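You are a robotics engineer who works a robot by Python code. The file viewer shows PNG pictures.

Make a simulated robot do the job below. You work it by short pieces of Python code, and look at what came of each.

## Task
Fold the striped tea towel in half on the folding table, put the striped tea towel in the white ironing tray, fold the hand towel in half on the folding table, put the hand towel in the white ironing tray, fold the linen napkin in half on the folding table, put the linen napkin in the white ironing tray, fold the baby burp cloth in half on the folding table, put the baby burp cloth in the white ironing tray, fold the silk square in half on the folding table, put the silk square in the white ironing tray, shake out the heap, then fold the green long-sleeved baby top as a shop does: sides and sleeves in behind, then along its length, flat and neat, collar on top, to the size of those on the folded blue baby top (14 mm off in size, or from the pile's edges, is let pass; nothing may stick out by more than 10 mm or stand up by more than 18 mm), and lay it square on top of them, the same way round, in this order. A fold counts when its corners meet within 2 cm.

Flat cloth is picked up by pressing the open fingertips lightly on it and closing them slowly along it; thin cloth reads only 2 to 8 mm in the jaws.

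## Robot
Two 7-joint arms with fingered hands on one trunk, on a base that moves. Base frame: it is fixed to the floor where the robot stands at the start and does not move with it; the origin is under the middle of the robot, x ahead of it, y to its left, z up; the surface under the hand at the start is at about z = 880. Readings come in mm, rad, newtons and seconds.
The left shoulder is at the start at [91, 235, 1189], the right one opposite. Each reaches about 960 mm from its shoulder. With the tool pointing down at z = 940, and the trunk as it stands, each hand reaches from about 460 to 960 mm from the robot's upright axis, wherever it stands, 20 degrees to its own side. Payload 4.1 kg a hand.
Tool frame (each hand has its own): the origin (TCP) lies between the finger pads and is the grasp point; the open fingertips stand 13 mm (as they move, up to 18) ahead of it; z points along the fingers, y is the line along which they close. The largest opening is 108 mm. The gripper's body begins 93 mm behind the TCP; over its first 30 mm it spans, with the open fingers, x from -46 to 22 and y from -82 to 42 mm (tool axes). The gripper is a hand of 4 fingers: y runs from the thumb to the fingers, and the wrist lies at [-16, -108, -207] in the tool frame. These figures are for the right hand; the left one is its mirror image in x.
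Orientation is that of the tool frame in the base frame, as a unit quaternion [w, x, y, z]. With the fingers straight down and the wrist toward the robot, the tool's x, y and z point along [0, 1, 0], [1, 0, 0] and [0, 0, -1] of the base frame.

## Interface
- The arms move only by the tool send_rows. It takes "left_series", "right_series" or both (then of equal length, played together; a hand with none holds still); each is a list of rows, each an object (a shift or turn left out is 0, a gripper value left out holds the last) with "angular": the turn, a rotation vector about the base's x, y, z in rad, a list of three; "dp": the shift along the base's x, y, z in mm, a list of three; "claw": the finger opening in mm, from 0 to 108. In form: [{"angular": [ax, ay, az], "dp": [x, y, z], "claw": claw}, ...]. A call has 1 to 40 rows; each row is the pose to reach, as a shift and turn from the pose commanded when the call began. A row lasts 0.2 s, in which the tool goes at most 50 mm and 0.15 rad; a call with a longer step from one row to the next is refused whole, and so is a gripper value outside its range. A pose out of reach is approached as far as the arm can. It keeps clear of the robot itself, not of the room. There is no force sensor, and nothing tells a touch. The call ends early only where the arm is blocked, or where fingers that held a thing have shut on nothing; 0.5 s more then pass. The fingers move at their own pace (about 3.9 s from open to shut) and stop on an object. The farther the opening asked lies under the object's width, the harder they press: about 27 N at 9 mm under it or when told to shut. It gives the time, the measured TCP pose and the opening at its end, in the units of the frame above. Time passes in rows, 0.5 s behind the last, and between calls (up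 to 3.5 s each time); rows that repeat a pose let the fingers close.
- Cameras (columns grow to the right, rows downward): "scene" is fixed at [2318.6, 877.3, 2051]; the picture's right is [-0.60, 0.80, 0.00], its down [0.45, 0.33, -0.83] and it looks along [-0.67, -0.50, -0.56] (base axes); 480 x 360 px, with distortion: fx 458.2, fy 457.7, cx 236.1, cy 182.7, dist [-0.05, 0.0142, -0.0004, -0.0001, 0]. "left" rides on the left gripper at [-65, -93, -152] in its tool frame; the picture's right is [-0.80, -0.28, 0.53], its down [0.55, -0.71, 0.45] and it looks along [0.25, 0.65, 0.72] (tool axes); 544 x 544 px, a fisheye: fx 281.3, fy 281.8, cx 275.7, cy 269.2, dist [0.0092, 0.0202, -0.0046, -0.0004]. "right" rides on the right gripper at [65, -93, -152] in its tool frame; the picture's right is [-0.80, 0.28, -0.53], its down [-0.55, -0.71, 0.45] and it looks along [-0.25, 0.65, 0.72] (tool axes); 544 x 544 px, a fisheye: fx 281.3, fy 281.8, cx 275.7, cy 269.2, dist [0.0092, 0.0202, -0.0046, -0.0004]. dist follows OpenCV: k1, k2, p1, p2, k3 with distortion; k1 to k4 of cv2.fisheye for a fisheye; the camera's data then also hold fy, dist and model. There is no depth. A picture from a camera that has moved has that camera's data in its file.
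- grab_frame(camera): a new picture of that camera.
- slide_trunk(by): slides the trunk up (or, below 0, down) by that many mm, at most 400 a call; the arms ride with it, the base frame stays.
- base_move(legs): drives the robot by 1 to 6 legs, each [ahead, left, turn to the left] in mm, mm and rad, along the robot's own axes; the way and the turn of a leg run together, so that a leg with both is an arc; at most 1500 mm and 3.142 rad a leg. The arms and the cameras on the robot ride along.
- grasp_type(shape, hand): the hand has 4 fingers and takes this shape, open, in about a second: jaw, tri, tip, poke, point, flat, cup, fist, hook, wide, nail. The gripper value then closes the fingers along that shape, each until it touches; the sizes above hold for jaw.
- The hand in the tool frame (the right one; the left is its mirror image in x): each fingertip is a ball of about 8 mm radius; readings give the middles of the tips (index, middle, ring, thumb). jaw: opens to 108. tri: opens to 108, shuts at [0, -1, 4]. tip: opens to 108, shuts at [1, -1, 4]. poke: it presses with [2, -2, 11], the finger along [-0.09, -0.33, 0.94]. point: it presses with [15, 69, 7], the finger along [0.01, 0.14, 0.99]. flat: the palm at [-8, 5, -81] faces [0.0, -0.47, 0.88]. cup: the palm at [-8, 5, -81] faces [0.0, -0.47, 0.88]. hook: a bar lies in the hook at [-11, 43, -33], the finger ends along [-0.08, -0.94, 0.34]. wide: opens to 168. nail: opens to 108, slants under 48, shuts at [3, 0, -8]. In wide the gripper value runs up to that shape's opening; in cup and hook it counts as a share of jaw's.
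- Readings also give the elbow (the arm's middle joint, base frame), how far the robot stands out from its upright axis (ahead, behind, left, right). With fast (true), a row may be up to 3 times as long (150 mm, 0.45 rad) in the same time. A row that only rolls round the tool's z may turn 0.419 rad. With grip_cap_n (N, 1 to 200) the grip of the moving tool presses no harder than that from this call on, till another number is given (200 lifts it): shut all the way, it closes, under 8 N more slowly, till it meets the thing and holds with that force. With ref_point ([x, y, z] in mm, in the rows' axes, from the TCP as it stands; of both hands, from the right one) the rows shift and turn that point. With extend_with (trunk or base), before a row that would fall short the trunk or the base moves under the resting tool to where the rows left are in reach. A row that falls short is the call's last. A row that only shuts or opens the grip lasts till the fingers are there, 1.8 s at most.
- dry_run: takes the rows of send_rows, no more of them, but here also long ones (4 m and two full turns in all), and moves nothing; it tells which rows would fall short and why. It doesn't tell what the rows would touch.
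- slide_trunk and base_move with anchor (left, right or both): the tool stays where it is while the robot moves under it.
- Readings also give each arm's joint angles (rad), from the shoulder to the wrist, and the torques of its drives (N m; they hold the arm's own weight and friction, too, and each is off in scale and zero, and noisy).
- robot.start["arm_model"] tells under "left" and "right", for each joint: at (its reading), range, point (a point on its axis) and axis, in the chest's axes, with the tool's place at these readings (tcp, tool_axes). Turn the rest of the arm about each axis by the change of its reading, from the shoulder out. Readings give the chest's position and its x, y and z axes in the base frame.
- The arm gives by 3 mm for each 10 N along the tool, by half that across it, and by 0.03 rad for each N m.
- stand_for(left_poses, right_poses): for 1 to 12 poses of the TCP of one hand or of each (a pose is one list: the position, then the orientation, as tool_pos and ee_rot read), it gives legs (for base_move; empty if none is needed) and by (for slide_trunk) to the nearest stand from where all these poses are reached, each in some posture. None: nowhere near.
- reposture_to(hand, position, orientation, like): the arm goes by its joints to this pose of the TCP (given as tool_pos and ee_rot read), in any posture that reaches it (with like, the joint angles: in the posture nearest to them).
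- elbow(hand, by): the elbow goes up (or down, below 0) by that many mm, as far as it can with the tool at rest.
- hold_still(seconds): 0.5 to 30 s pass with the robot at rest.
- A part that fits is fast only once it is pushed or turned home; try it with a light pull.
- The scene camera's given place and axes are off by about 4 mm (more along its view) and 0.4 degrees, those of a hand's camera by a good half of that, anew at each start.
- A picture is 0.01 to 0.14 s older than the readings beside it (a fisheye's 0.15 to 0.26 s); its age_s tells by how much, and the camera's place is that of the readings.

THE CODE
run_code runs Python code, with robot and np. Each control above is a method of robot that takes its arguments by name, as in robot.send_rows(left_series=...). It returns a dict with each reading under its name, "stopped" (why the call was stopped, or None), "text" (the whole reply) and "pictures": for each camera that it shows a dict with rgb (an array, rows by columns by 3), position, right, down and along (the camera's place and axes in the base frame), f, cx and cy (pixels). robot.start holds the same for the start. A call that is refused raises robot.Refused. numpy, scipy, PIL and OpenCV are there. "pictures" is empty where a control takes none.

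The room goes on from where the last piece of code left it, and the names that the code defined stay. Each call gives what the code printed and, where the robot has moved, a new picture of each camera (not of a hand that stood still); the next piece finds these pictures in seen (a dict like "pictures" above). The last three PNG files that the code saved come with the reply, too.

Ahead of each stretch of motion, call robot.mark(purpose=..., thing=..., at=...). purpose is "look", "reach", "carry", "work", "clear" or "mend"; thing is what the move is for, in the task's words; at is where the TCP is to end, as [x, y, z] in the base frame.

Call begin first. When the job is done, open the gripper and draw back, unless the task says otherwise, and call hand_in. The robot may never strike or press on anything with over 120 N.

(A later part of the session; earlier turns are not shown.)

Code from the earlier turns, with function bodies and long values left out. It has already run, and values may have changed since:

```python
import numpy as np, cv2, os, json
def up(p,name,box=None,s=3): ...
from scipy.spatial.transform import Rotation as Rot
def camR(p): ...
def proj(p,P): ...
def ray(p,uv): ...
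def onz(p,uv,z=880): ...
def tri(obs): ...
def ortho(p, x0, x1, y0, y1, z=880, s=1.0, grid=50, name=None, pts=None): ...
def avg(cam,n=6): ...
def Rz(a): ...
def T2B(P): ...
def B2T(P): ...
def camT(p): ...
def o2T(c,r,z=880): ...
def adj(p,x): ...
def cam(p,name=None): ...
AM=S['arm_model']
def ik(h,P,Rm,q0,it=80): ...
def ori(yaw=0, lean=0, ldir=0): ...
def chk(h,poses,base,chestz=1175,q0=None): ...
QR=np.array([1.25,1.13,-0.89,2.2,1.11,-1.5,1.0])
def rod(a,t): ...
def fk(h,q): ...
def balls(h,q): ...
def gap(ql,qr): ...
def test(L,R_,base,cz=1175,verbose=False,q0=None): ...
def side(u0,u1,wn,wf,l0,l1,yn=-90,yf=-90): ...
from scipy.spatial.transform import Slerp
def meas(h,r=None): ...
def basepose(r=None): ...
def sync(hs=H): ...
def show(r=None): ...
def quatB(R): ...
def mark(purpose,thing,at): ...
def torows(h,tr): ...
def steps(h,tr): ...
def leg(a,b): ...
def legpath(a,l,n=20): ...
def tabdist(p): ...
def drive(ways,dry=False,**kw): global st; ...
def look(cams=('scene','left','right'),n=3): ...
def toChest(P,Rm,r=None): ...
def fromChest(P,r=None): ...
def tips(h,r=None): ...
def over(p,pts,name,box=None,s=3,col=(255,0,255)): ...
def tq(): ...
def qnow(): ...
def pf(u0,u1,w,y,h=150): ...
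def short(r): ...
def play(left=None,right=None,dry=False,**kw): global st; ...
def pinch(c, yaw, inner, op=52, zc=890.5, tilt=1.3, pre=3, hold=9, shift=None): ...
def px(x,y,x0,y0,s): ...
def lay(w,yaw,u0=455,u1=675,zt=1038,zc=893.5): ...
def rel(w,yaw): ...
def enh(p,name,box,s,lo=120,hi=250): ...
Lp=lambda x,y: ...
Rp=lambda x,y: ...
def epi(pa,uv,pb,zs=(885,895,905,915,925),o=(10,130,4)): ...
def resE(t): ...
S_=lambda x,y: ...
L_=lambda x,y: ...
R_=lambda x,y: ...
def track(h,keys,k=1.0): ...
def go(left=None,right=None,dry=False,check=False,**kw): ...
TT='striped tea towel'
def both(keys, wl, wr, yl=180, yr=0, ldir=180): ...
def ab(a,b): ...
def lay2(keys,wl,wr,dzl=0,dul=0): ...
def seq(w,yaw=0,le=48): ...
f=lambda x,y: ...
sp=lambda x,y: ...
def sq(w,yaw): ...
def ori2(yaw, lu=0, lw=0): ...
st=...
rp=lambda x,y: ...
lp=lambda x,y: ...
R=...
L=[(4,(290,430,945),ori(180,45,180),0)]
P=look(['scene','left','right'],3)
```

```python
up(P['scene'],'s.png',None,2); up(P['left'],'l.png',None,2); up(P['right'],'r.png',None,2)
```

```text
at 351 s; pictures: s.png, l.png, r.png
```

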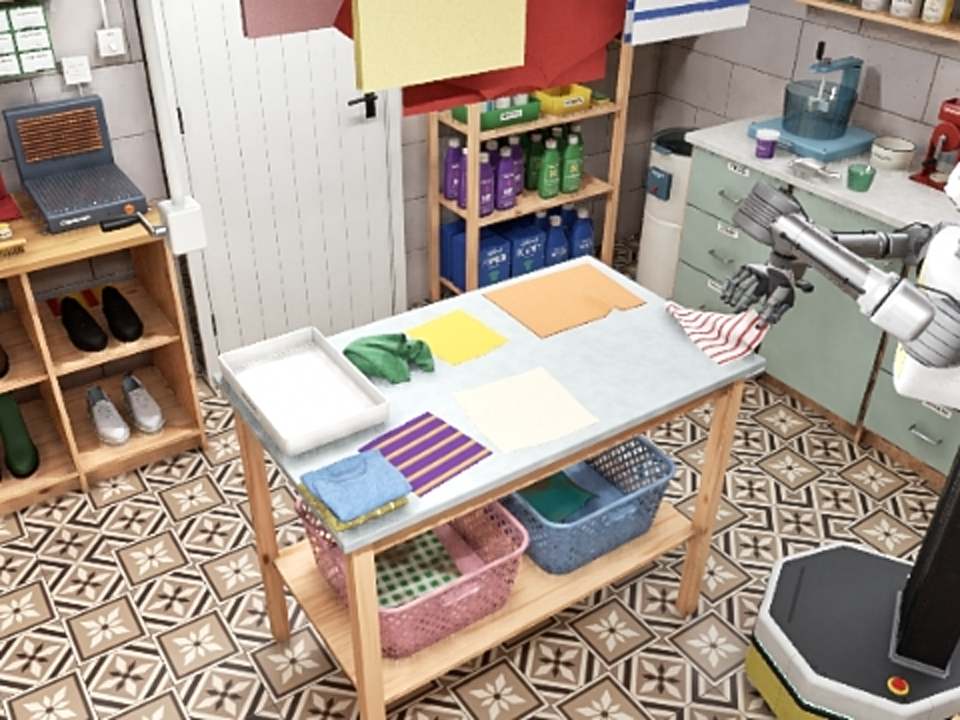

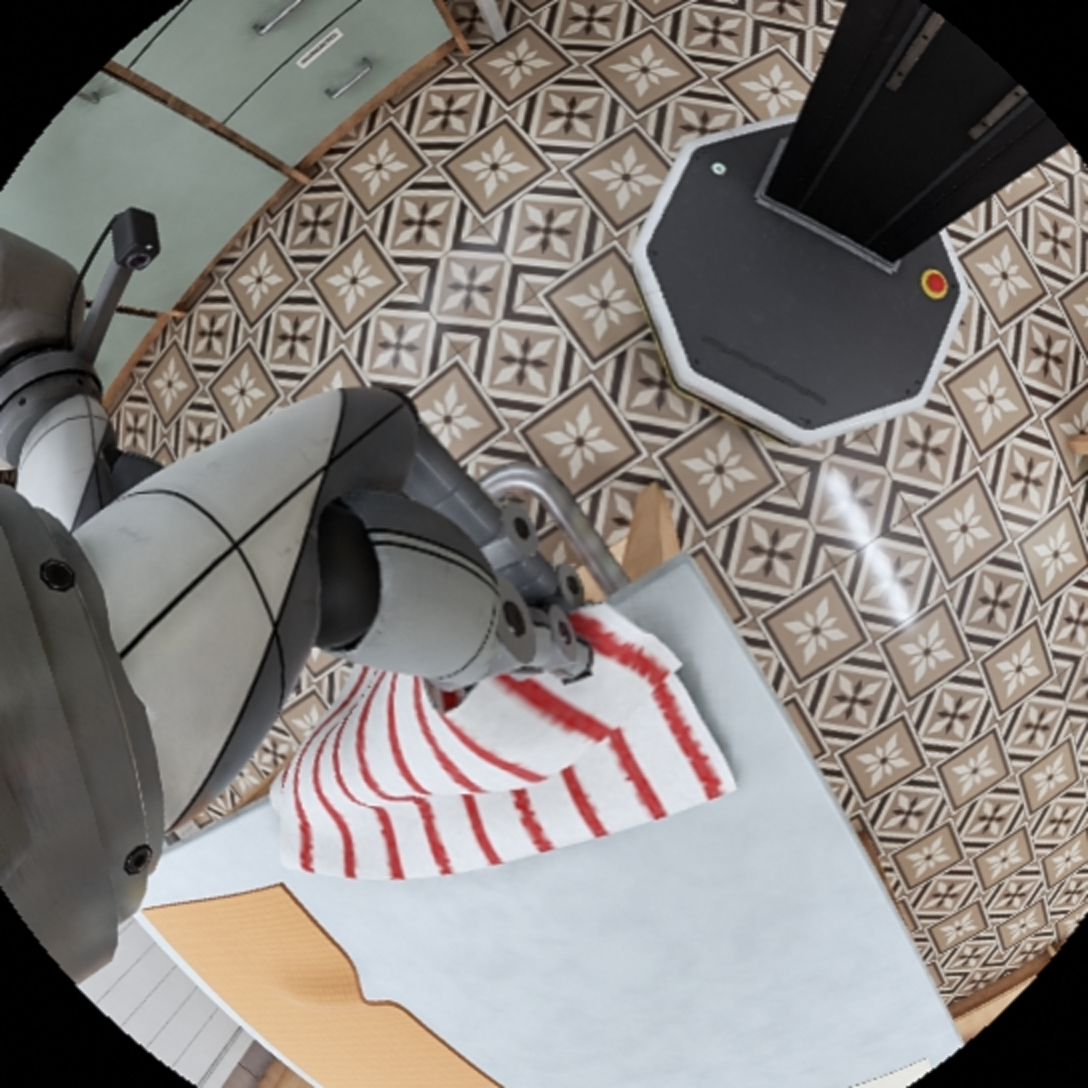

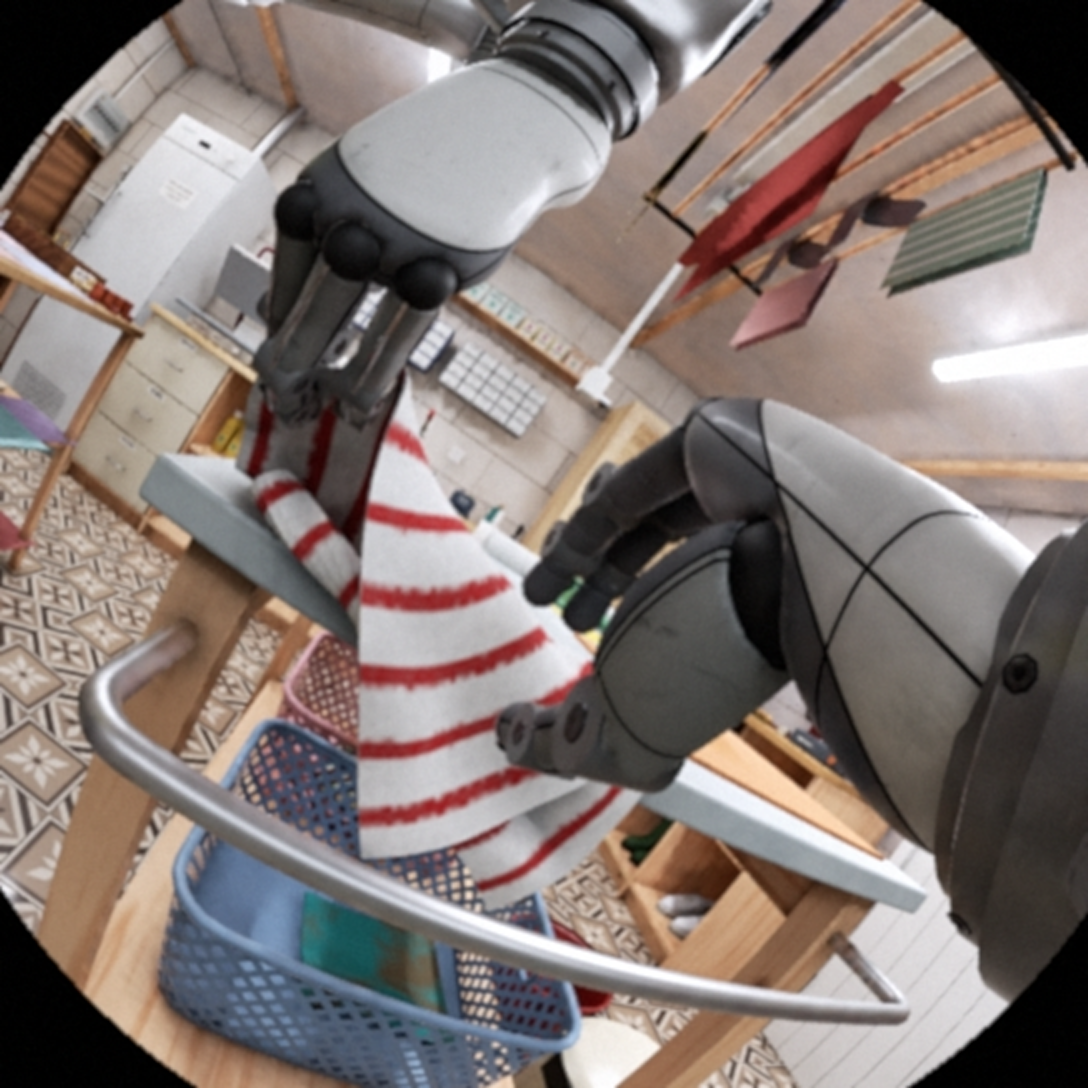

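```python
P0=P
print(test([((290,430,945),ori(180,45,180)),((330,410,1100),ori(180,45,180)),((345,400,1210),ori(180,45,180))],[((224,300,915),ori(0,50,180))]*3,(178,863,-60.7),verbose=True,q0={'left':np.array(st['left_joint angles']),'right':np.array(st['right_joint angles'])}))
mark('mend',TT,(345,400,1210))
r=go([(4,(318,422,1030),None,0),(7,(345,400,1210),None,0),(3,None,None,0)],None,check=True)
P=look(['scene','left','right'],3)
up(P['scene'],'s.png',(280,20,480,220),5); up(P['left'],'l.png',None,2); up(P['right'],'r.png',None,2)
```

```text
left [290 430 945] 0 0.6 [ 1.96  0.2  -1.65  1.89  1.78 -1.2  -0.1 ] [ 435.  124. 1321.]
   right [224 300 915] 0 0.38 [-0.03  1.01 -0.08  2.13  2.19 -0.61 -1.1 ] [  89. -561.  969.]
   left [ 330  410 1100] 0 0.59 [ 2.1   0.39 -1.47  1.81  2.03 -1.42 -0.32] [ 413.  175. 1399.]
   right [224 300 915] 0 0.37 [-0.04  0.93 -0.02  2.14  2.08 -0.67 -1.03] [  84. -545.  945.]
   left [ 345  400 1210] 0 0.4 [ 2.2   0.45 -1.37  1.63  2.16 -1.61 -0.46] [ 387.  185. 1439.]
   right [224 300 915] 0 0.37 [-0.04  0.92 -0.02  2.14  2.08 -0.68 -1.03] [  84. -544.  944.]
(0, np.float64(0.37), 69)
t 353.9 stopped None base [177.9 863.4 -60.7] chest z 1175.4
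  left [ 344.3  400.  1209.8] off cmd [-0.7  0.  -0.2] rot 0.001 open 0.0 q [ 2.22  0.47 -1.38  1.65  2.17 -1.6  -0.46]
  right [224.3 299.2 914.7] off cmd [-0.7 -0.8 -0.3] rot 0.003 open 35.6 q [ 0.05  1.16 -0.22  2.11  2.46 -0.48 -1.32]
at 357 s; pictures: scene, left, s.png, l.png, r.png
```

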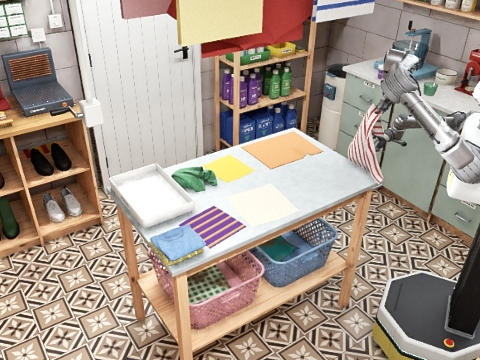

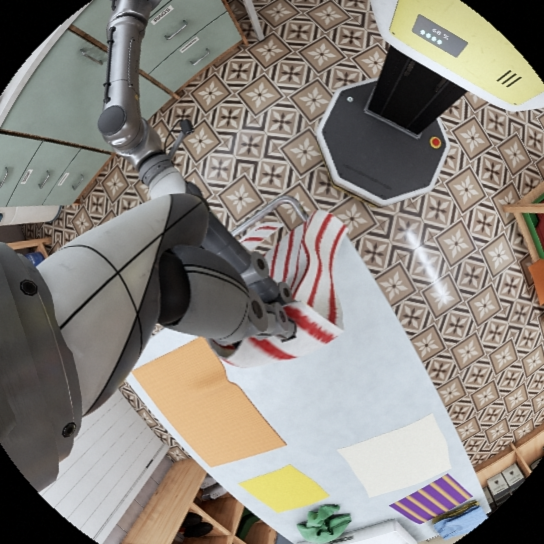

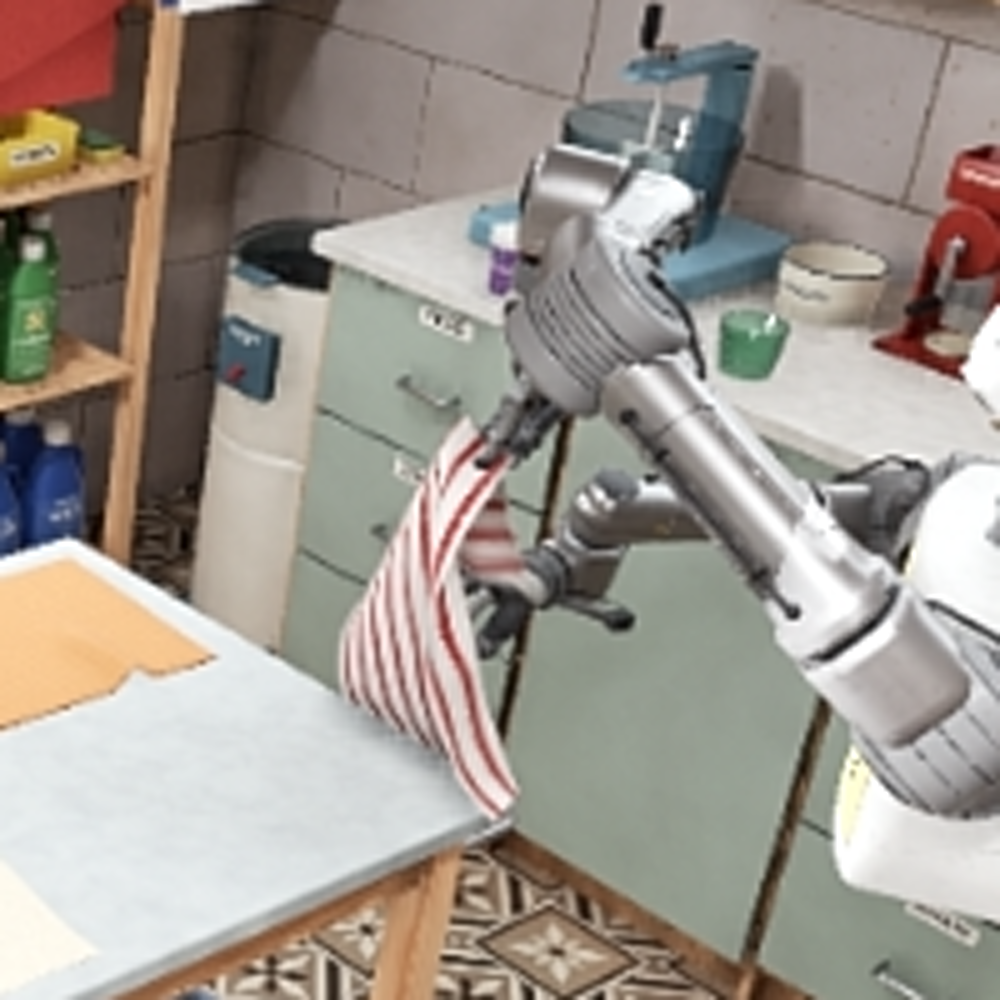

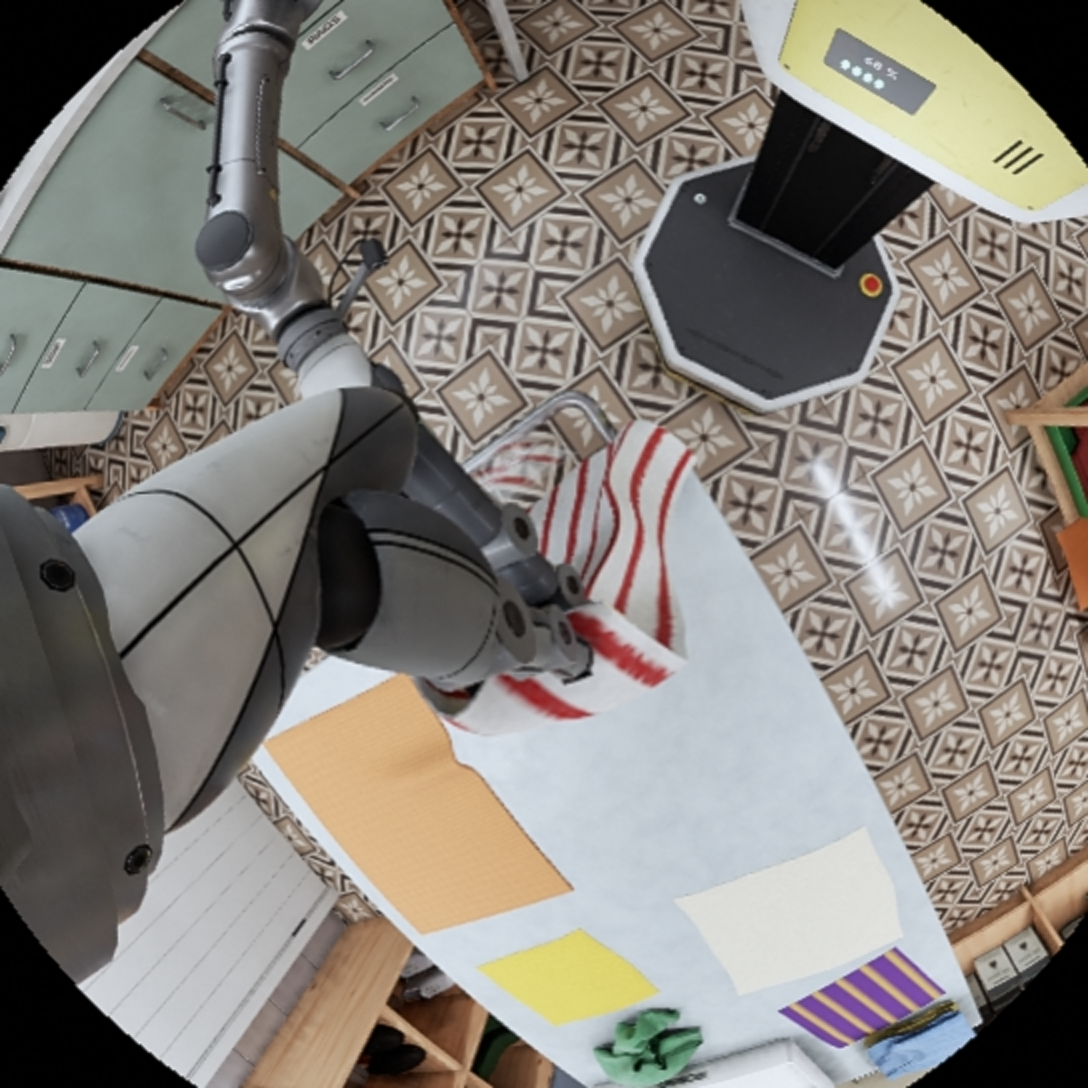

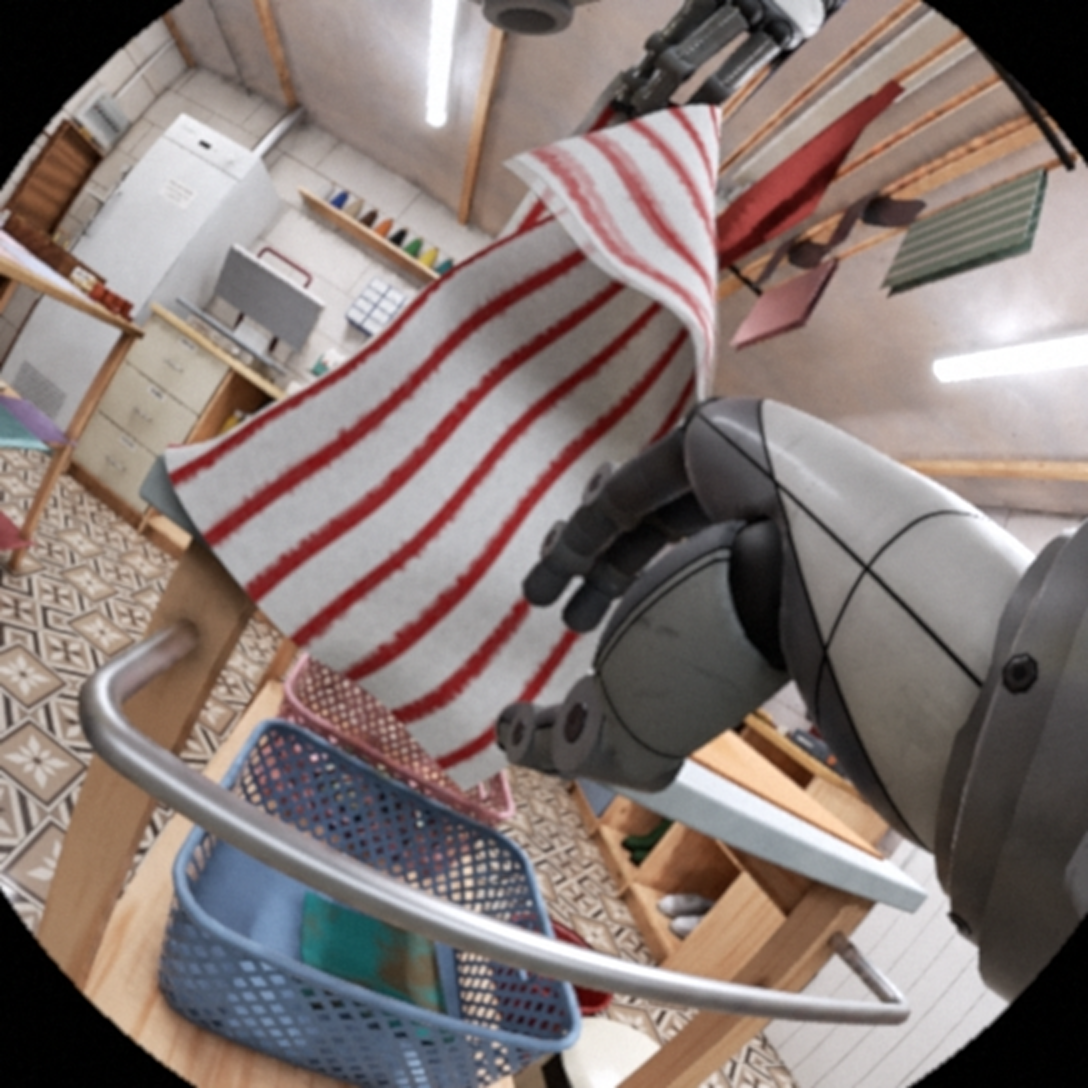

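```python
P=look(['scene','left','right'],3)
up(P['scene'],'s.png',(335,85,425,195),9); up(P['left'],'l.png',(200,170,380,350),5); up(P['right'],'r.png',(210,0,410,220),4.5)
```

```text
at 357 s; pictures: s.png, l.png, r.png
```

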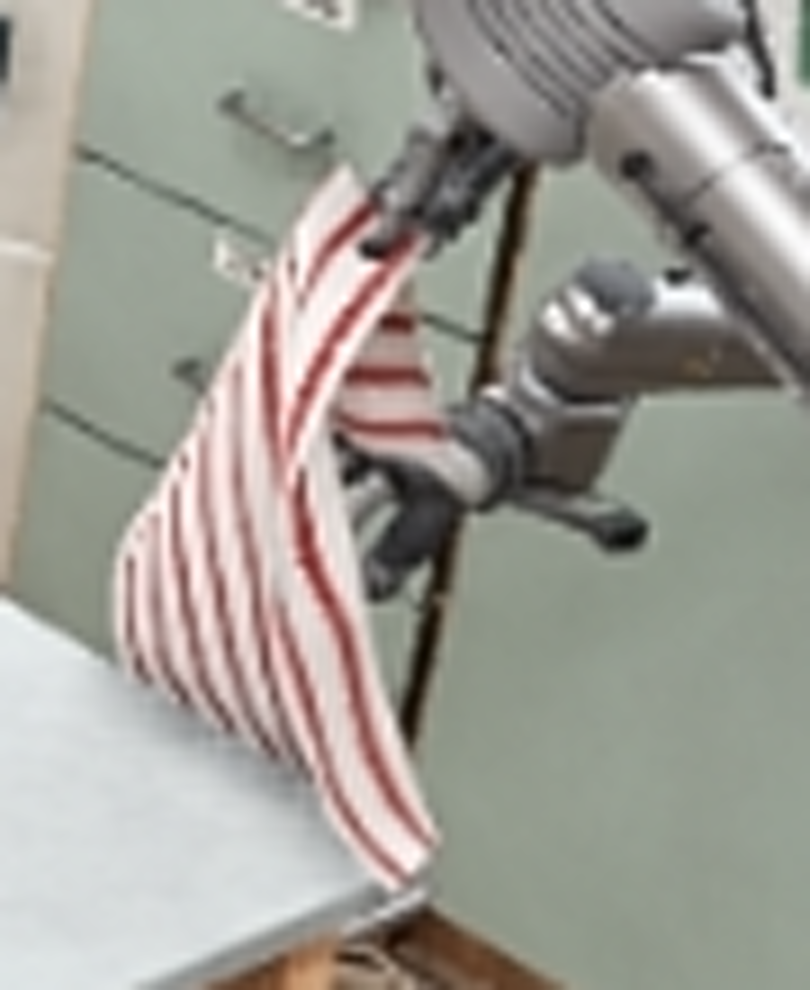

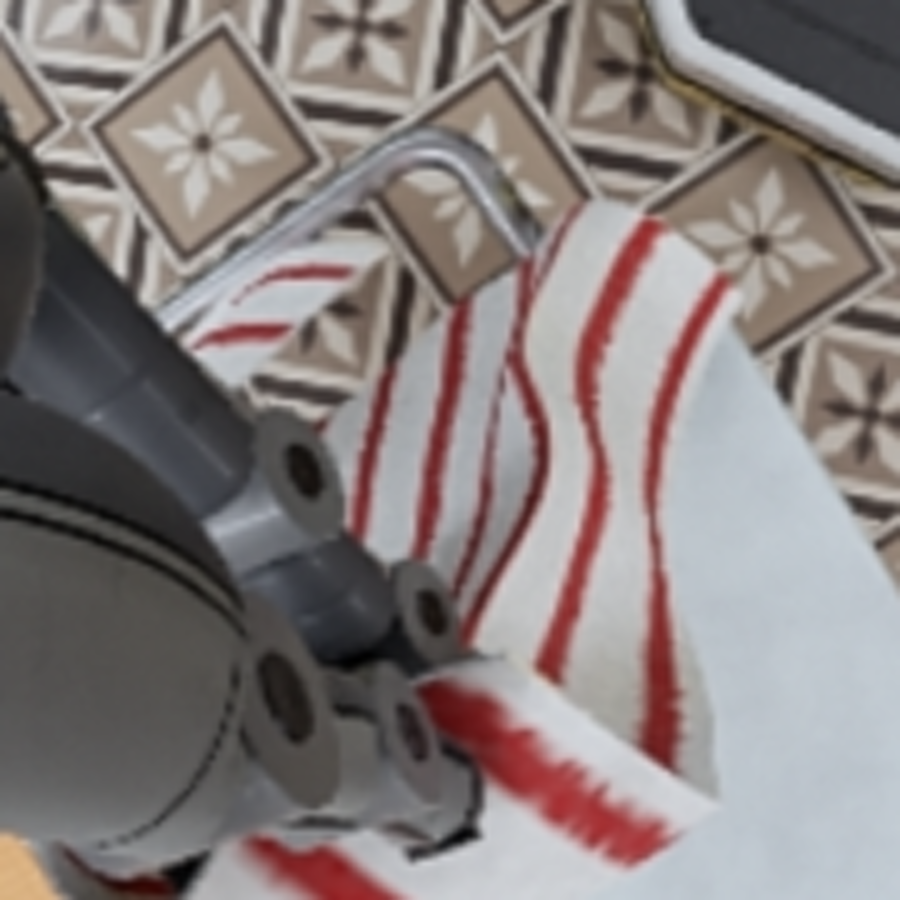

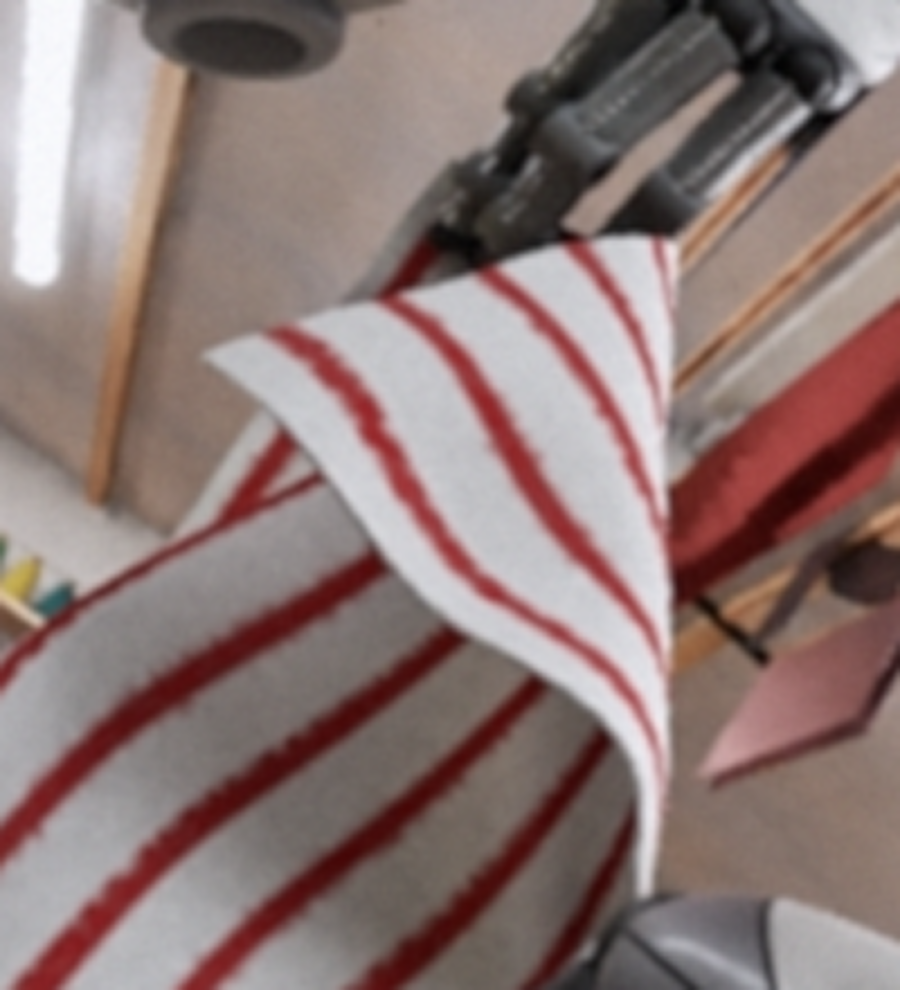

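```python
S=lambda x,y:(P['scene'],px(x,y,335,85,9)); Lc=lambda x,y:(P['left'],px(x,y,200,170,5)); Rc=lambda x,y:(P['right'],px(x,y,210,0,4.5))
c0=tri([Lc(398,236),Rc(202,354)]);print('corner',c0)
e1=tri([S(443,432),Lc(355,270),Rc(278,330)]);print('stripe9 end',e1)
e2=tri([S(430,379),Lc(290,329),Rc(390,298)]);print('stripe8 end',e2)
e3=tri([S(414,321),Rc(485,268)]);print('stripe7 end',e3)
print('LR only',tri([Lc(355,270),Rc(278,330)]),tri([Lc(290,329),Rc(390,298)]))
# along stripe 9
for a in [(300,272),(260,283),(232,305)]:
    best=min([(sum(tri([Lc(*a),Rc(*b)])[1]),b) for b in [(310,350),(335,380),(360,410),(385,450),(405,490),(430,530),(460,565),(490,590),(530,615),(580,650)]]); print(a,best,tri([Lc(*a),Rc(*best[1])]))
print(P['right']['position'],P['left']['position'])
```

```text
corner (array([ 273.17215771,  421.01544807, 1076.5671804 ]), [2.3, 2.3])
stripe9 end (array([ 275.33542801,  411.97618615, 1092.292019  ]), [1.4, 1.9, 1.0])
stripe8 end (array([ 279.24925133,  400.04785586, 1118.76875059]), [1.0, 1.3, 1.0])
stripe7 end (array([ 288.09417075,  389.55812277, 1149.89595592]), [0.9, 0.9])
LR only (array([ 274.94593937,  412.54563   , 1092.69511193]), [1.3, 1.3]) (array([ 279.09500639,  400.52647749, 1119.38556879]), [1.0, 1.0])
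(300, 272) (0.8, (310, 350)) (array([ 267.75042769,  402.67087197, 1088.36639197]), [0.4, 0.4])
(260, 283) (0.6, (335, 380)) (array([ 263.83448455,  393.65736021, 1083.51088797]), [0.3, 0.3])
(232, 305) (1.8, (360, 410)) (array([ 263.79296659,  385.60622011, 1081.40504359]), [0.9, 0.9])
[ 48.4758232 363.7804483 941.2      ] [ 302.73481502  464.88259999 1382.9       ]
at 357 s; pictures: none, as the robot has not moved
```

```python
def frame(z,x):
    z=np.array(z,float); z/=np.linalg.norm(z); x=np.array(x,float); x-=z*(x@z); x/=np.linalg.norm(x); return np.stack([x,np.cross(z,x),z],1)
Rg=frame((-0.33,-0.86,-0.40),(0.15,-0.42,0.89)); pg=np.array([271,404,1092.]); pl=np.array([345,400,1210.])
q0={'left':np.array(st['left_joint angles']),'right':np.array(st['right_joint angles'])}
R0r=ori(0,50,180); R0l=ori(180,45,180)
def path(p0,R0,p1,R1,n=5):
    s=Slerp([0,1],Rot.from_matrix([R0,R1])); return [(np.array(p0)+(np.array(p1)-np.array(p0))*t,s(t).as_matrix()) for t in np.linspace(0,1,n+1)[1:]]
for psi in (30,50,70,90):
  for p in [(345,400,1230),(380,330,1230),(380,250,1230),(450,350,1230),(300,280,1260)]:
    Z=Rz(np.radians(psi)); p=np.array(p,float)
    g=p+Z@(pg-pl); R=Z@Rg
    L=path(pl,R0l,p,Z@R0l); Rr=path((224,300,915),R0r,g-R[:,2]*60,R)
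    L.append(L[-1]); Rr.append((g,R))
    print(psi,p,np.round(g),test(L,None,(178,863,-60.7),q0=q0)[:2],test(None,Rr,(178,863,-60.7),q0=q0)[:2],test(L,Rr,(178,863,-60.7),q0=q0)[2])
```

```text
30 [ 345.  400. 1230.] [ 279.  366. 1112.] (0, np.float64(0.35)) (216, np.float64(0.02)) 69
30 [ 380.  330. 1230.] [ 314.  296. 1112.] (0, np.float64(0.26)) (117, np.float64(0.02)) 68
30 [ 380.  250. 1230.] [ 314.  216. 1112.] (19, np.float64(0.04)) (52, np.float64(0.02)) 61
30 [ 450.  350. 1230.] [ 384.  316. 1112.] (0, np.float64(0.28)) (65, np.float64(0.02)) 68
30 [ 300.  280. 1260.] [ 234.  246. 1142.] (16, np.float64(0.02)) (200, np.float64(0.02)) 64
50 [ 345.  400. 1230.] [ 294.  346. 1112.] (0, np.float64(0.33)) (291, np.float64(0.02)) 72
50 [ 380.  330. 1230.] [ 329.  276. 1112.] (0, np.float64(0.24)) (150, np.float64(0.02)) 68
50 [ 380.  250. 1230.] [ 329.  196. 1112.] (33, np.float64(0.03)) (64, np.float64(0.02)) 57
50 [ 450.  350. 1230.] [ 399.  296. 1112.] (0, np.float64(0.27)) (101, np.float64(0.02)) 68
50 [ 300.  280. 1260.] [ 249.  226. 1142.] (26, np.float64(0.02)) (198, np.float64(0.02)) 50
70 [ 345.  400. 1230.] [ 316.  332. 1112.] (0, np.float64(0.32)) (350, np.float64(0.02)) 31
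70 [ 380.  330. 1230.] [ 351.  262. 1112.] (0, np.float64(0.23)) (193, np.float64(0.02)) 66
70 [ 380.  250. 1230.] [ 351.  182. 1112.] (35, np.float64(0.02)) (108, np.float64(0.02)) 60
70 [ 450.  350. 1230.] [ 421.  282. 1112.] (0, np.float64(0.26)) (95, np.float64(0.02)) 68
70 [ 300.  280. 1260.] [ 271.  212. 1142.] (27, np.float64(0.02)) (161, np.float64(0.02)) 48
90 [ 345.  400. 1230.] [ 341.  326. 1112.] (0, np.float64(0.33)) (349, np.float64(0.02)) 52
90 [ 380.  330. 1230.] [ 376.  256. 1112.] (0, np.float64(0.23)) (234, np.float64(0.02)) -30
90 [ 380.  250. 1230.] [ 376.  176. 1112.] (35, np.float64(0.03)) (167, np.float64(0.02)) 7
90 [ 450.  350. 1230.] [ 446.  276. 1112.] (0, np.float64(0.26)) (104, np.float64(0.02)) 66
90 [ 300.  280. 1260.] [ 296.  206. 1142.] (22, np.float64(0.02)) (199, np.float64(0.02)) -15
at 357 s; pictures: none, as the robot has not moved
```

```python
print(np.round(AM['right']['range'],2))
base=(178,863,-60.7)
def ikT(h,p,R,q,base=base,cz=1175,it=60):
    Rb=Rz(np.radians(base[2])); return ik(h,Rb.T@(np.array(p,float)-[base[0],base[1],cz])-[5,0,0],Rb.T@R,q,it)
rng=np.random.default_rng(0); lo,hi=np.array(AM['right']['range']).T
seeds=[q0['right'],QR,np.array([0.5,0.6,0,2,0,0,0.]),np.array([0.5,0.6,-0.5,2,-1.5,0.5,0.])]
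for psi in (-60,-30,0,30,60,90):
  for p in [(345,400,1230),(350,300,1230)]:
    for flip in (0,180):
      out=[]
      for a in (-40,0,40):
        Z=Rz(np.radians(psi)); g=np.array(p)+Z@(pg-pl)
        R=Z@Rg@Rot.from_euler('y',a,degrees=True).as_matrix()@Rz(np.radians(flip))
        res=[ikT('right',g,R,s) for s in seeds]; ok=[r for r in res if r[1]<3 and r[2]<0.03]
        if ok:
            b=max(ok,key=lambda r:r[3]); out.append((a,round(b[3],2),np.round(b[0],1).tolist()))
      if out: print(psi,p,flip,out)
```

```text
[[-1.15  2.97]
 [-0.4   2.57]
 [-2.57  2.57]
 [ 0.03  2.51]
 [-2.86  2.86]
 [-2.01  2.01]
 [-3.    3.  ]]
-60 (345, 400, 1230) 0 [(-40, np.float64(0.15), [1.9, 0.7, -1.9, 1.5, -0.4, 1.9, 1.3])]
-60 (345, 400, 1230) 180 [(-40, np.float64(0.16), [2.6, 0.7, -2.0, 2.4, 2.0, -1.2, 1.8]), (0, np.float64(0.27), [2.4, 0.3, -1.9, 2.1, 2.1, -1.7, 1.5]), (40, np.float64(0.2), [2.6, -0.1, -2.1, 2.1, 2.1, -1.8, 1.1])]
-60 (350, 300, 1230) 0 [(-40, np.float64(0.02), [2.1, 0.5, -2.4, 1.2, -0.2, 2.0, 0.8])]
-60 (350, 300, 1230) 180 [(-40, np.float64(0.32), [2.5, 0.8, -2.1, 2.2, 1.9, -1.2, 1.6]), (0, np.float64(0.35), [2.5, 0.3, -2.2, 2.0, 2.0, -1.5, 1.3]), (40, np.float64(0.21), [2.4, -0.0, -2.3, 2.0, 1.8, -1.8, 1.1])]
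-30 (345, 400, 1230) 0 [(-40, np.float64(0.12), [2.2, 0.5, -2.2, 1.6, -0.5, 1.9, 0.7]), (0, np.float64(0.07), [2.4, 0.0, -2.2, 1.8, 2.8, -1.9, -2.0]), (40, np.float64(0.02), [0.3, -0.4, -0.7, 1.8, 0.4, 2.0, -1.2])]
-30 (345, 400, 1230) 180 [(40, np.float64(0.21), [0.3, -0.2, -1.0, 2.1, -1.6, -1.7, -1.3])]
-30 (350, 300, 1230) 0 [(-40, np.float64(0.06), [2.3, 0.4, -2.2, 1.5, 2.7, -1.9, -2.4]), (0, np.float64(0.06), [2.3, 0.0, -2.4, 1.6, 2.6, -1.9, -2.2]), (40, np.float64(0.06), [0.5, -0.3, -0.4, 1.7, 0.6, 2.0, -1.1])]
-30 (350, 300, 1230) 180 [(-40, np.float64(0.14), [2.4, 1.0, -2.1, 2.4, 1.5, -1.1, 1.2]), (0, np.float64(0.08), [2.6, 0.5, -2.3, 2.4, 1.4, -1.3, 1.3]), (40, np.float64(0.33), [0.4, -0.1, -0.7, 2.1, -1.3, -1.6, -1.2])]
0 (345, 400, 1230) 0 [(-40, np.float64(0.17), [2.3, 0.5, -2.2, 1.7, -0.8, 1.8, 0.3]), (0, np.float64(0.18), [2.4, 0.1, -2.3, 1.9, -1.0, 1.8, 0.8]), (40, np.float64(0.21), [0.3, -0.1, -0.6, 1.8, -2.1, -1.8, 2.3])]
0 (350, 300, 1230) 0 [(-40, np.float64(0.13), [2.3, 0.5, -2.3, 1.5, -1.0, 1.9, 0.1]), (0, np.float64(0.14), [2.3, 0.3, -2.4, 1.7, -1.2, 1.9, 0.6]), (40, np.float64(0.24), [0.4, -0.1, -0.5, 1.7, -1.9, -1.8, 2.4])]
0 (350, 300, 1230) 180 [(-40, np.float64(0.11), [1.5, 1.2, -1.0, 2.4, 1.3, -1.6, 0.5]), (40, np.float64(0.06), [0.4, 0.3, -0.8, 2.5, -0.8, -1.4, -1.2])]
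30 (345, 400, 1230) 0 [(-40, np.float64(0.23), [2.3, 0.6, -2.1, 1.9, -1.2, 1.8, 0.1]), (0, np.float64(0.26), [2.4, 0.2, -2.2, 2.1, -1.5, 1.7, 0.9]), (40, np.float64(0.42), [0.2, 0.1, -0.8, 2.1, -1.7, -1.6, 2.4])]
30 (345, 400, 1230) 180 [(-40, np.float64(0.11), [1.2, 1.0, -0.5, 2.1, -1.7, 1.7, 2.9])]
30 (350, 300, 1230) 0 [(-40, np.float64(0.23), [2.3, 0.7, -2.2, 1.7, -1.4, 1.8, -0.1]), (0, np.float64(0.24), [2.3, 0.4, -2.3, 2.0, -1.8, 1.8, 0.7]), (40, np.float64(0.43), [0.3, 0.2, -0.6, 1.9, -1.5, -1.5, 2.6])]
30 (350, 300, 1230) 180 [(-40, np.float64(0.42), [1.2, 1.1, -0.6, 1.9, -1.7, 1.6, 2.6]), (0, np.float64(0.18), [0.7, 0.8, -0.1, 2.3, -2.3, 1.6, 2.2]), (40, np.float64(0.12), [0.2, 0.3, 0.2, 2.4, -2.4, 1.0, 1.1])]
60 (345, 400, 1230) 0 [(-40, np.float64(0.28), [2.3, 0.7, -1.9, 2.1, -1.7, 1.7, -0.1]), (0, np.float64(0.13), [0.4, -0.2, -0.6, 2.4, -1.1, -1.6, 1.5]), (40, np.float64(0.28), [-0.1, -0.0, -0.5, 2.2, -1.5, -0.7, 2.5])]
60 (345, 400, 1230) 180 [(-40, np.float64(0.5), [1.2, 1.0, -0.6, 2.0, -1.5, 1.5, 2.2]), (0, np.float64(0.21), [0.6, 0.9, -0.1, 2.3, -1.8, 1.3, 1.8]), (40, np.float64(0.25), [0.2, 1.0, -0.2, 2.3, -1.5, 0.4, 0.7])]
60 (350, 300, 1230) 0 [(-40, np.float64(0.29), [2.1, 0.9, -1.9, 1.9, -1.9, 1.7, -0.4]), (0, np.float64(0.28), [0.5, -0.1, -0.3, 2.2, -0.9, -1.5, 1.5]), (40, np.float64(0.39), [0.2, 0.1, -0.3, 2.1, -1.3, -0.7, 2.6])]
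60 (350, 300, 1230) 180 [(-40, np.float64(0.56), [2.0, 1.3, -2.0, 1.7, -0.8, 0.8, 1.6]), (0, np.float64(0.52), [0.7, 1.0, -0.2, 2.0, -1.7, 1.1, 1.5]), (40, np.float64(0.54), [0.3, 0.9, -0.2, 2.0, -1.2, 0.5, 0.3])]
90 (345, 400, 1230) 0 [(-40, np.float64(0.26), [2.0, 1.0, -1.6, 2.3, -2.1, 1.6, -0.6]), (40, np.float64(0.24), [0.0, 0.0, 0.1, 2.3, -2.5, 0.4, -2.2])]
90 (345, 400, 1230) 180 [(-40, np.float64(0.73), [1.7, 1.2, -1.5, 1.8, -0.8, 1.1, 1.3]), (0, np.float64(0.56), [0.8, 1.1, -0.4, 1.9, -1.2, 1.0, 1.0]), (40, np.float64(0.63), [0.4, 0.8, -0.3, 1.9, -0.8, 1.0, 0.0])]
90 (350, 300, 1230) 0 [(-40, np.float64(0.42), [1.8, 1.1, -1.4, 2.1, -2.2, 1.6, -0.9]), (0, np.float64(0.17), [0.5, 0.0, -0.1, 2.3, -0.2, -1.4, 1.3]), (40, np.float64(0.46), [0.2, 0.2, 0.1, 2.0, -2.4, 0.3, -2.1])]
90 (350, 300, 1230) 180 [(-40, np.float64(0.77), [1.7, 1.1, -1.6, 1.4, -0.8, 1.2, 1.1]), (0, np.float64(0.84), [0.8, 1.0, -0.5, 1.6, -1.0, 1.2, 0.7]), (40, np.float64(0.92), [0.6, 1.0, -0.6, 1.6, -0.4, 1.0, -0.3])]
at 357 s; pictures: none, as the robot has not moved
```

```python
def ok(L,R_):
    tr={h:track(h,v,1) for h,v in(('left',L),('right',R_)) if v}
    n=max(len(v) for v in tr.values()); t2={h:list(v)+[v[-1]]*(n-len(v)) for h,v in tr.items()}
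    idx=list(range(n-1,-1,-int(np.ceil(n/40))))[::-1]
    r=robot.dry_run(**{h+'_series':torows(h,[t2[h][i] for i in idx]) for h in t2})
    return 'OK' if 'every row' in r['text'] else r['text'][:230]
for psi,p in [(30,(350,330,1230)),(45,(350,300,1230)),(60,(350,300,1230))]:
  Z=Rz(np.radians(psi)); g=np.array(p)+Z@(pg-pl)
  for extra in (20,40):
    for a in (0,20):
        R=Rz(np.radians(psi+extra))@Rg@Rot.from_euler('y',a,degrees=True).as_matrix()
        res=[ikT('right',g-R[:,2]*50,R,s) for s in seeds]; b=max(res,key=lambda r:r[3]-r[1]-r[2]*100)
        print(psi,extra,a,np.round(g),round(b[1]),round(b[3],2),np.round(b[0],1),ok([(14,p,Z@R0l,0)],[(14,g-R[:,2]*50,R,60),(3,g,None,60)]))
```

```text
30 20 0 [ 284.  296. 1112.] 0 0.12 [ 0.4 -0.2 -0.5  2.4 -1.3 -1.7  1.4] right hand would fall short: row 6, 7, 8, 9, 10, 11, 12, 13, 14, 15, 16, 17 (row 6: joint 4, 5 at its end (1 is at the shoulder); short by 11.0 mm and 0.07 rad; another posture of the arm reaches the last pose; with extend_with th
30 20 20 [ 284.  296. 1112.] 0 0.11 [ 0.1 -0.1 -0.6  2.4 -1.3 -1.2  1.9] right hand would fall short: row 8, 9, 10, 11, 12, 13, 14, 15, 16, 17 (row 8: joint 4, 5 at its end (1 is at the shoulder); short by 18.0 mm and 0.122 rad; another posture of the arm reaches the last pose; with extend_with the rob
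30 40 0 [ 284.  296. 1112.] 53 0.02 [ 0.4 -0.3 -0.3  2.5 -0.8 -1.6  1. ] right hand would fall short: row 7, 8, 9, 10, 11, 12, 13, 14, 15, 16, 17 (row 7: joint 4, 5 at its end (1 is at the shoulder); short by 18.0 mm and 0.105 rad; another posture of the arm reaches the last pose; with extend_with the 
30 40 20 [ 284.  296. 1112.] 46 0.02 [ 0.1  0.3 -0.5  2.5 -0.8 -1.2  2. ] right hand would fall short: row 9, 10, 11, 12, 13, 14, 15, 16, 17 (row 9: joint 4, 5 at its end (1 is at the shoulder); short by 20.0 mm and 0.122 rad; another posture of the arm reaches the last pose; with extend_with the robot 
45 20 0 [ 295.  251. 1112.] 0 0.03 [ 0.4 -0.2 -0.3  2.5 -0.8 -1.6  1.2] right hand would fall short: row 7, 8, 9, 10, 11, 12, 13, 14, 15, 16, 17 (row 7: joint 4, 5 at its end (1 is at the shoulder); short by 10.0 mm and 0.052 rad; another posture of the arm reaches the last pose; with extend_with the 
45 20 20 [ 295.  251. 1112.] 0 0.05 [ 0.2  0.3 -0.5  2.5 -0.8 -1.3  2. ] right hand would fall short: row 9, 10, 11, 12, 13, 14, 15, 16, 17 (row 9: joint 4, 5 at its end (1 is at the shoulder); short by 8.0 mm and 0.052 rad; another posture of the arm reaches the last pose; with extend_with the robot l
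45 40 0 [ 295.  251. 1112.] 36 0.02 [ 0.5  1.  -0.   2.5 -2.7  1.5 -1.1] right hand would fall short: row 8, 9, 10, 11, 12, 13, 14, 15, 16, 17 (row 8: joint 4, 5 at its end (1 is at the shoulder); short by 4.0 mm and 0.017 rad; another posture of the arm reaches the last pose; with extend_with the robo
45 40 20 [ 295.  251. 1112.] 0 0.06 [ 0.1  0.1  0.4  2.4 -2.6  1.  -2.1] right hand would fall short: row 11, 12, 13, 14, 15, 16, 17 (row 11: joint 4, 5 at its end (1 is at the shoulder); short by 5.0 mm and 0.035 rad; another posture of the arm reaches the last pose; with extend_with the robot looks f
60 20 0 [ 310.  238. 1112.] 20 0.02 [ 0.5 -0.2 -0.   2.5 -0.4 -1.6  1. ] right hand would fall short: row 8, 9, 10, 11, 12, 13, 14, 15, 16, 17 (row 8: joint 4, 5 at its end (1 is at the shoulder); short by 8.0 mm and 0.052 rad; another posture of the arm reaches the last pose; with extend_with the robo
60 20 20 [ 310.  238. 1112.] 0 0.07 [ 0.2  0.7 -0.4  2.4 -0.5 -1.   2.3] right hand would fall short: row 11, 12, 13, 14, 15, 16, 17 (row 11: joint 4, 5 at its end (1 is at the shoulder); short by 8.0 mm and 0.052 rad; another posture of the arm reaches the last pose; with extend_with the robot looks f
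60 40 0 [ 310.  238. 1112.] 0 0.16 [ 0.4  1.2 -0.1  2.4 -2.5  0.9 -1.2] right hand would fall short: row 14, 15, 16, 17 (row 14: joint 3, 4, 5 at its end (1 is at the shoulder); short by 6.0 mm and 0.105 rad; another posture of the arm reaches the last pose; with extend_with the robot looks for a plac
60 40 20 [ 310.  238. 1112.] 0 0.29 [ 0.1  0.8  0.1  2.2 -2.4  0.6 -1.6] OK
at 357 s; pictures: scene
```

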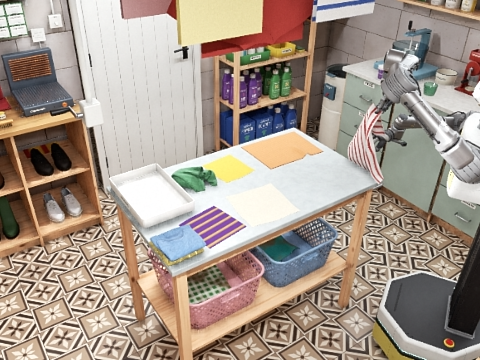

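```python
def foldposes(wl=430,wr=192):
    seq=[((270,1230),(10,180)),((330,1230),(10,180)),((450,1130),(10,180)),((530,1060),(10,180)),((480,1075),(15,180)),((285,901),(38,180)),((270,890),(55,180))]
    return [((p[0],wl,p[1]),ori(180,*l)) for p,l in seq],[((p[0],wr,p[1]),ori(0,*l)) for p,l in seq]
FL,FR=foldposes()
for b in [(178,863,-60.7),(100,850,-60),(60,880,-58),(20,900,-55),(60,950,-60),(0,850,-50)]:
    print(b,'fold',test(FL,FR,b,q0=q0))
    for psi,p in [(30,(345,360,1220)),(50,(345,340,1220))]:
        Z=Rz(np.radians(psi)); g=np.array(p)+Z@(pg-pl); o=[]
        for extra in (20,40):
            R=Rz(np.radians(psi+extra))@Rg@Rot.from_euler('y',15,degrees=True).as_matrix()
            res=[ikT('right',g-R[:,2]*50,R,s,b) for s in seeds]; bb=max(res,key=lambda r:r[3]-r[1]-r[2]*100)
            o.append((extra,round(bb[1]),round(bb[3],2),np.round(bb[0],1).tolist()))
        print('    ',psi,round(ikT('left',p,Z@R0l,q0['left'],b)[3],2),o)
```

```text
(178, 863, -60.7) fold (0, np.float64(0.41), 122)
     30 0.33 [(20, 0, np.float64(0.06), [0.1, -0.2, -0.7, 2.5, -1.4, -1.3, 1.8]), (40, 55, np.float64(0.02), [2.3, -0.1, -2.5, 2.5, -2.3, 2.0, 1.8])]
     50 0.28 [(20, 37, np.float64(0.02), [0.1, 0.2, -0.5, 2.5, -0.7, -1.3, 1.8]), (40, 10, np.float64(0.02), [0.1, 0.0, 0.5, 2.5, -2.5, 1.2, -2.2])]
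(100, 850, -60) fold (0, np.float64(0.47), 122)
     30 0.34 [(20, 0, np.float64(0.26), [0.3, -0.1, -0.8, 2.3, -1.4, -1.6, 1.9]), (40, 1, np.float64(0.02), [0.1, -0.1, -0.7, 2.5, -1.0, -1.2, 1.7])]
     50 0.3 [(20, 0, np.float64(0.1), [0.2, -0.1, -0.6, 2.4, -0.9, -1.2, 1.7]), (40, 6, np.float64(0.02), [0.3, 0.8, -0.7, 2.5, -0.5, -1.2, 2.4])]
(60, 880, -58) fold (0, np.float64(0.47), 122)
     30 0.29 [(20, 0, np.float64(0.32), [0.4, -0.1, -0.7, 2.1, -1.4, -1.6, 2.0]), (40, 0, np.float64(0.13), [0.2, -0.1, -0.6, 2.4, -1.0, -1.2, 1.7])]
     50 0.23 [(20, 0, np.float64(0.22), [0.3, -0.1, -0.5, 2.3, -0.9, -1.2, 1.8]), (40, 0, np.float64(0.11), [0.3, 0.5, -0.5, 2.4, -0.4, -1.1, 2.1])]
(20, 900, -55) fold (0, np.float64(0.38), 122)
     30 0.24 [(20, 0, np.float64(0.33), [0.4, -0.1, -0.7, 2.0, -1.3, -1.6, 2.0]), (40, 0, np.float64(0.22), [0.2, -0.1, -0.5, 2.3, -1.0, -1.2, 1.8])]
     50 0.12 [(20, 0, np.float64(0.32), [0.3, -0.1, -0.4, 2.2, -0.9, -1.2, 1.8]), (40, 0, np.float64(0.2), [0.3, 0.4, -0.5, 2.3, -0.4, -1.1, 2.0])]
(60, 950, -60) fold (1629, np.float64(0.02), 7)
     30 0.17 [(20, 0, np.float64(0.41), [0.4, 0.0, -0.6, 2.1, -1.2, -1.5, 2.0]), (40, 0, np.float64(0.25), [0.3, -0.1, -0.4, 2.3, -0.8, -1.1, 1.7])]
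     50 0.03 [(20, 0, np.float64(0.35), [0.3, -0.0, -0.3, 2.2, -0.8, -1.1, 1.8]), (40, 0, np.float64(0.29), [0.4, 0.5, -0.4, 2.2, -0.3, -1.0, 2.0])]
(0, 850, -50) fold (0, np.float64(0.37), 122)
     30 0.28 [(20, 0, np.float64(0.28), [0.4, -0.1, -0.7, 2.1, -1.5, -1.7, 2.0]), (40, 0, np.float64(0.18), [0.2, -0.1, -0.6, 2.3, -1.2, -1.3, 1.8])]
     50 0.22 [(20, 0, np.float64(0.25), [0.3, -0.1, -0.5, 2.3, -1.1, -1.2, 1.8]), (40, 0, np.float64(0.09), [0.3, 0.4, -0.5, 2.4, -0.6, -1.2, 2.0])]
at 357 s; pictures: none, as the robot has not moved
```

```python
for psi,p in [(70,(380,310,1235)),(80,(390,310,1235)),(80,(400,290,1235))]:
  Z=Rz(np.radians(psi)); g=np.array(p)+Z@(pg-pl)
  for tot in (95,105):
    for a in (0,15):
        R=Rz(np.radians(tot))@Rg@Rot.from_euler('y',a,degrees=True).as_matrix()
        pre=g-R[:,2]*70
        print(psi,tot,a,np.round(g),np.round(pre),ok([(12,p,Z@R0l,0)],[(6,(200,280,960),R0r,50),(12,pre,R,60),(3,g,None,60)])[:150])
```

```text
70 95 0 [ 351.  242. 1117.] [ 289.  260. 1145.] right hand would fall short: row 15, 16, 17, 18, 19, 20, 21 (row 15: joint 4, 5 at its end (1 is at the shoulder); short by 21.0 mm and 0.14 rad; anot
70 95 15 [ 351.  242. 1117.] [ 283.  256. 1128.] right hand would fall short: row 17, 18, 19, 21 (row 17: joint 4, 5 at its end (1 is at the shoulder); short by 8.0 mm and 0.087 rad; another posture 
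70 105 0 [ 351.  242. 1117.] [ 287.  249. 1145.] right hand would fall short: row 18, 19, 20, 21 (row 18: joint 3, 4, 5 at its end (1 is at the shoulder); short by 6.0 mm and 0.052 rad; another postu
70 105 15 [ 351.  242. 1117.] [ 282.  244. 1128.] OK
80 95 0 [ 373.  238. 1117.] [ 311.  256. 1145.] right hand would fall short: row 15, 16, 17, 18, 19, 20, 21 (row 15: joint 4, 5 at its end (1 is at the shoulder); short by 19.0 mm and 0.122 rad; ano
80 95 15 [ 373.  238. 1117.] [ 305.  252. 1128.] right hand would fall short: row 20, 21 (row 20: joint 5 at its end (1 is at the shoulder); short by 28.0 mm and 0.0 rad; another posture of the arm r
80 105 0 [ 373.  238. 1117.] [ 309.  245. 1145.] right hand would fall short: row 18, 19, 20, 21 (row 18: joint 3, 5 at its end (1 is at the shoulder); short by 8.0 mm and 0.07 rad; another posture o
80 105 15 [ 373.  238. 1117.] [ 304.  240. 1128.] OK
80 95 0 [ 383.  218. 1117.] [ 321.  236. 1145.] right hand would fall short: row 17, 18, 19, 20, 21 (row 17: joint 3, 4, 5 at its end (1 is at the shoulder); short by 17.0 mm and 0.122 rad; another 
80 95 15 [ 383.  218. 1117.] [ 315.  232. 1128.] right hand would fall short: row 20, 21 (row 20: joint 5 at its end (1 is at the shoulder); short by 27.0 mm and 0.0 rad; another posture of the arm r
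80 105 0 [ 383.  218. 1117.] [ 319.  225. 1145.] right hand would fall short: row 18, 19, 20, 21 (row 18: joint 3, 5 at its end (1 is at the shoulder); short by 6.0 mm and 0.052 rad; another posture 
80 105 15 [ 383.  218. 1117.] [ 314.  220. 1128.] OK
at 357 s; pictures: scene
```

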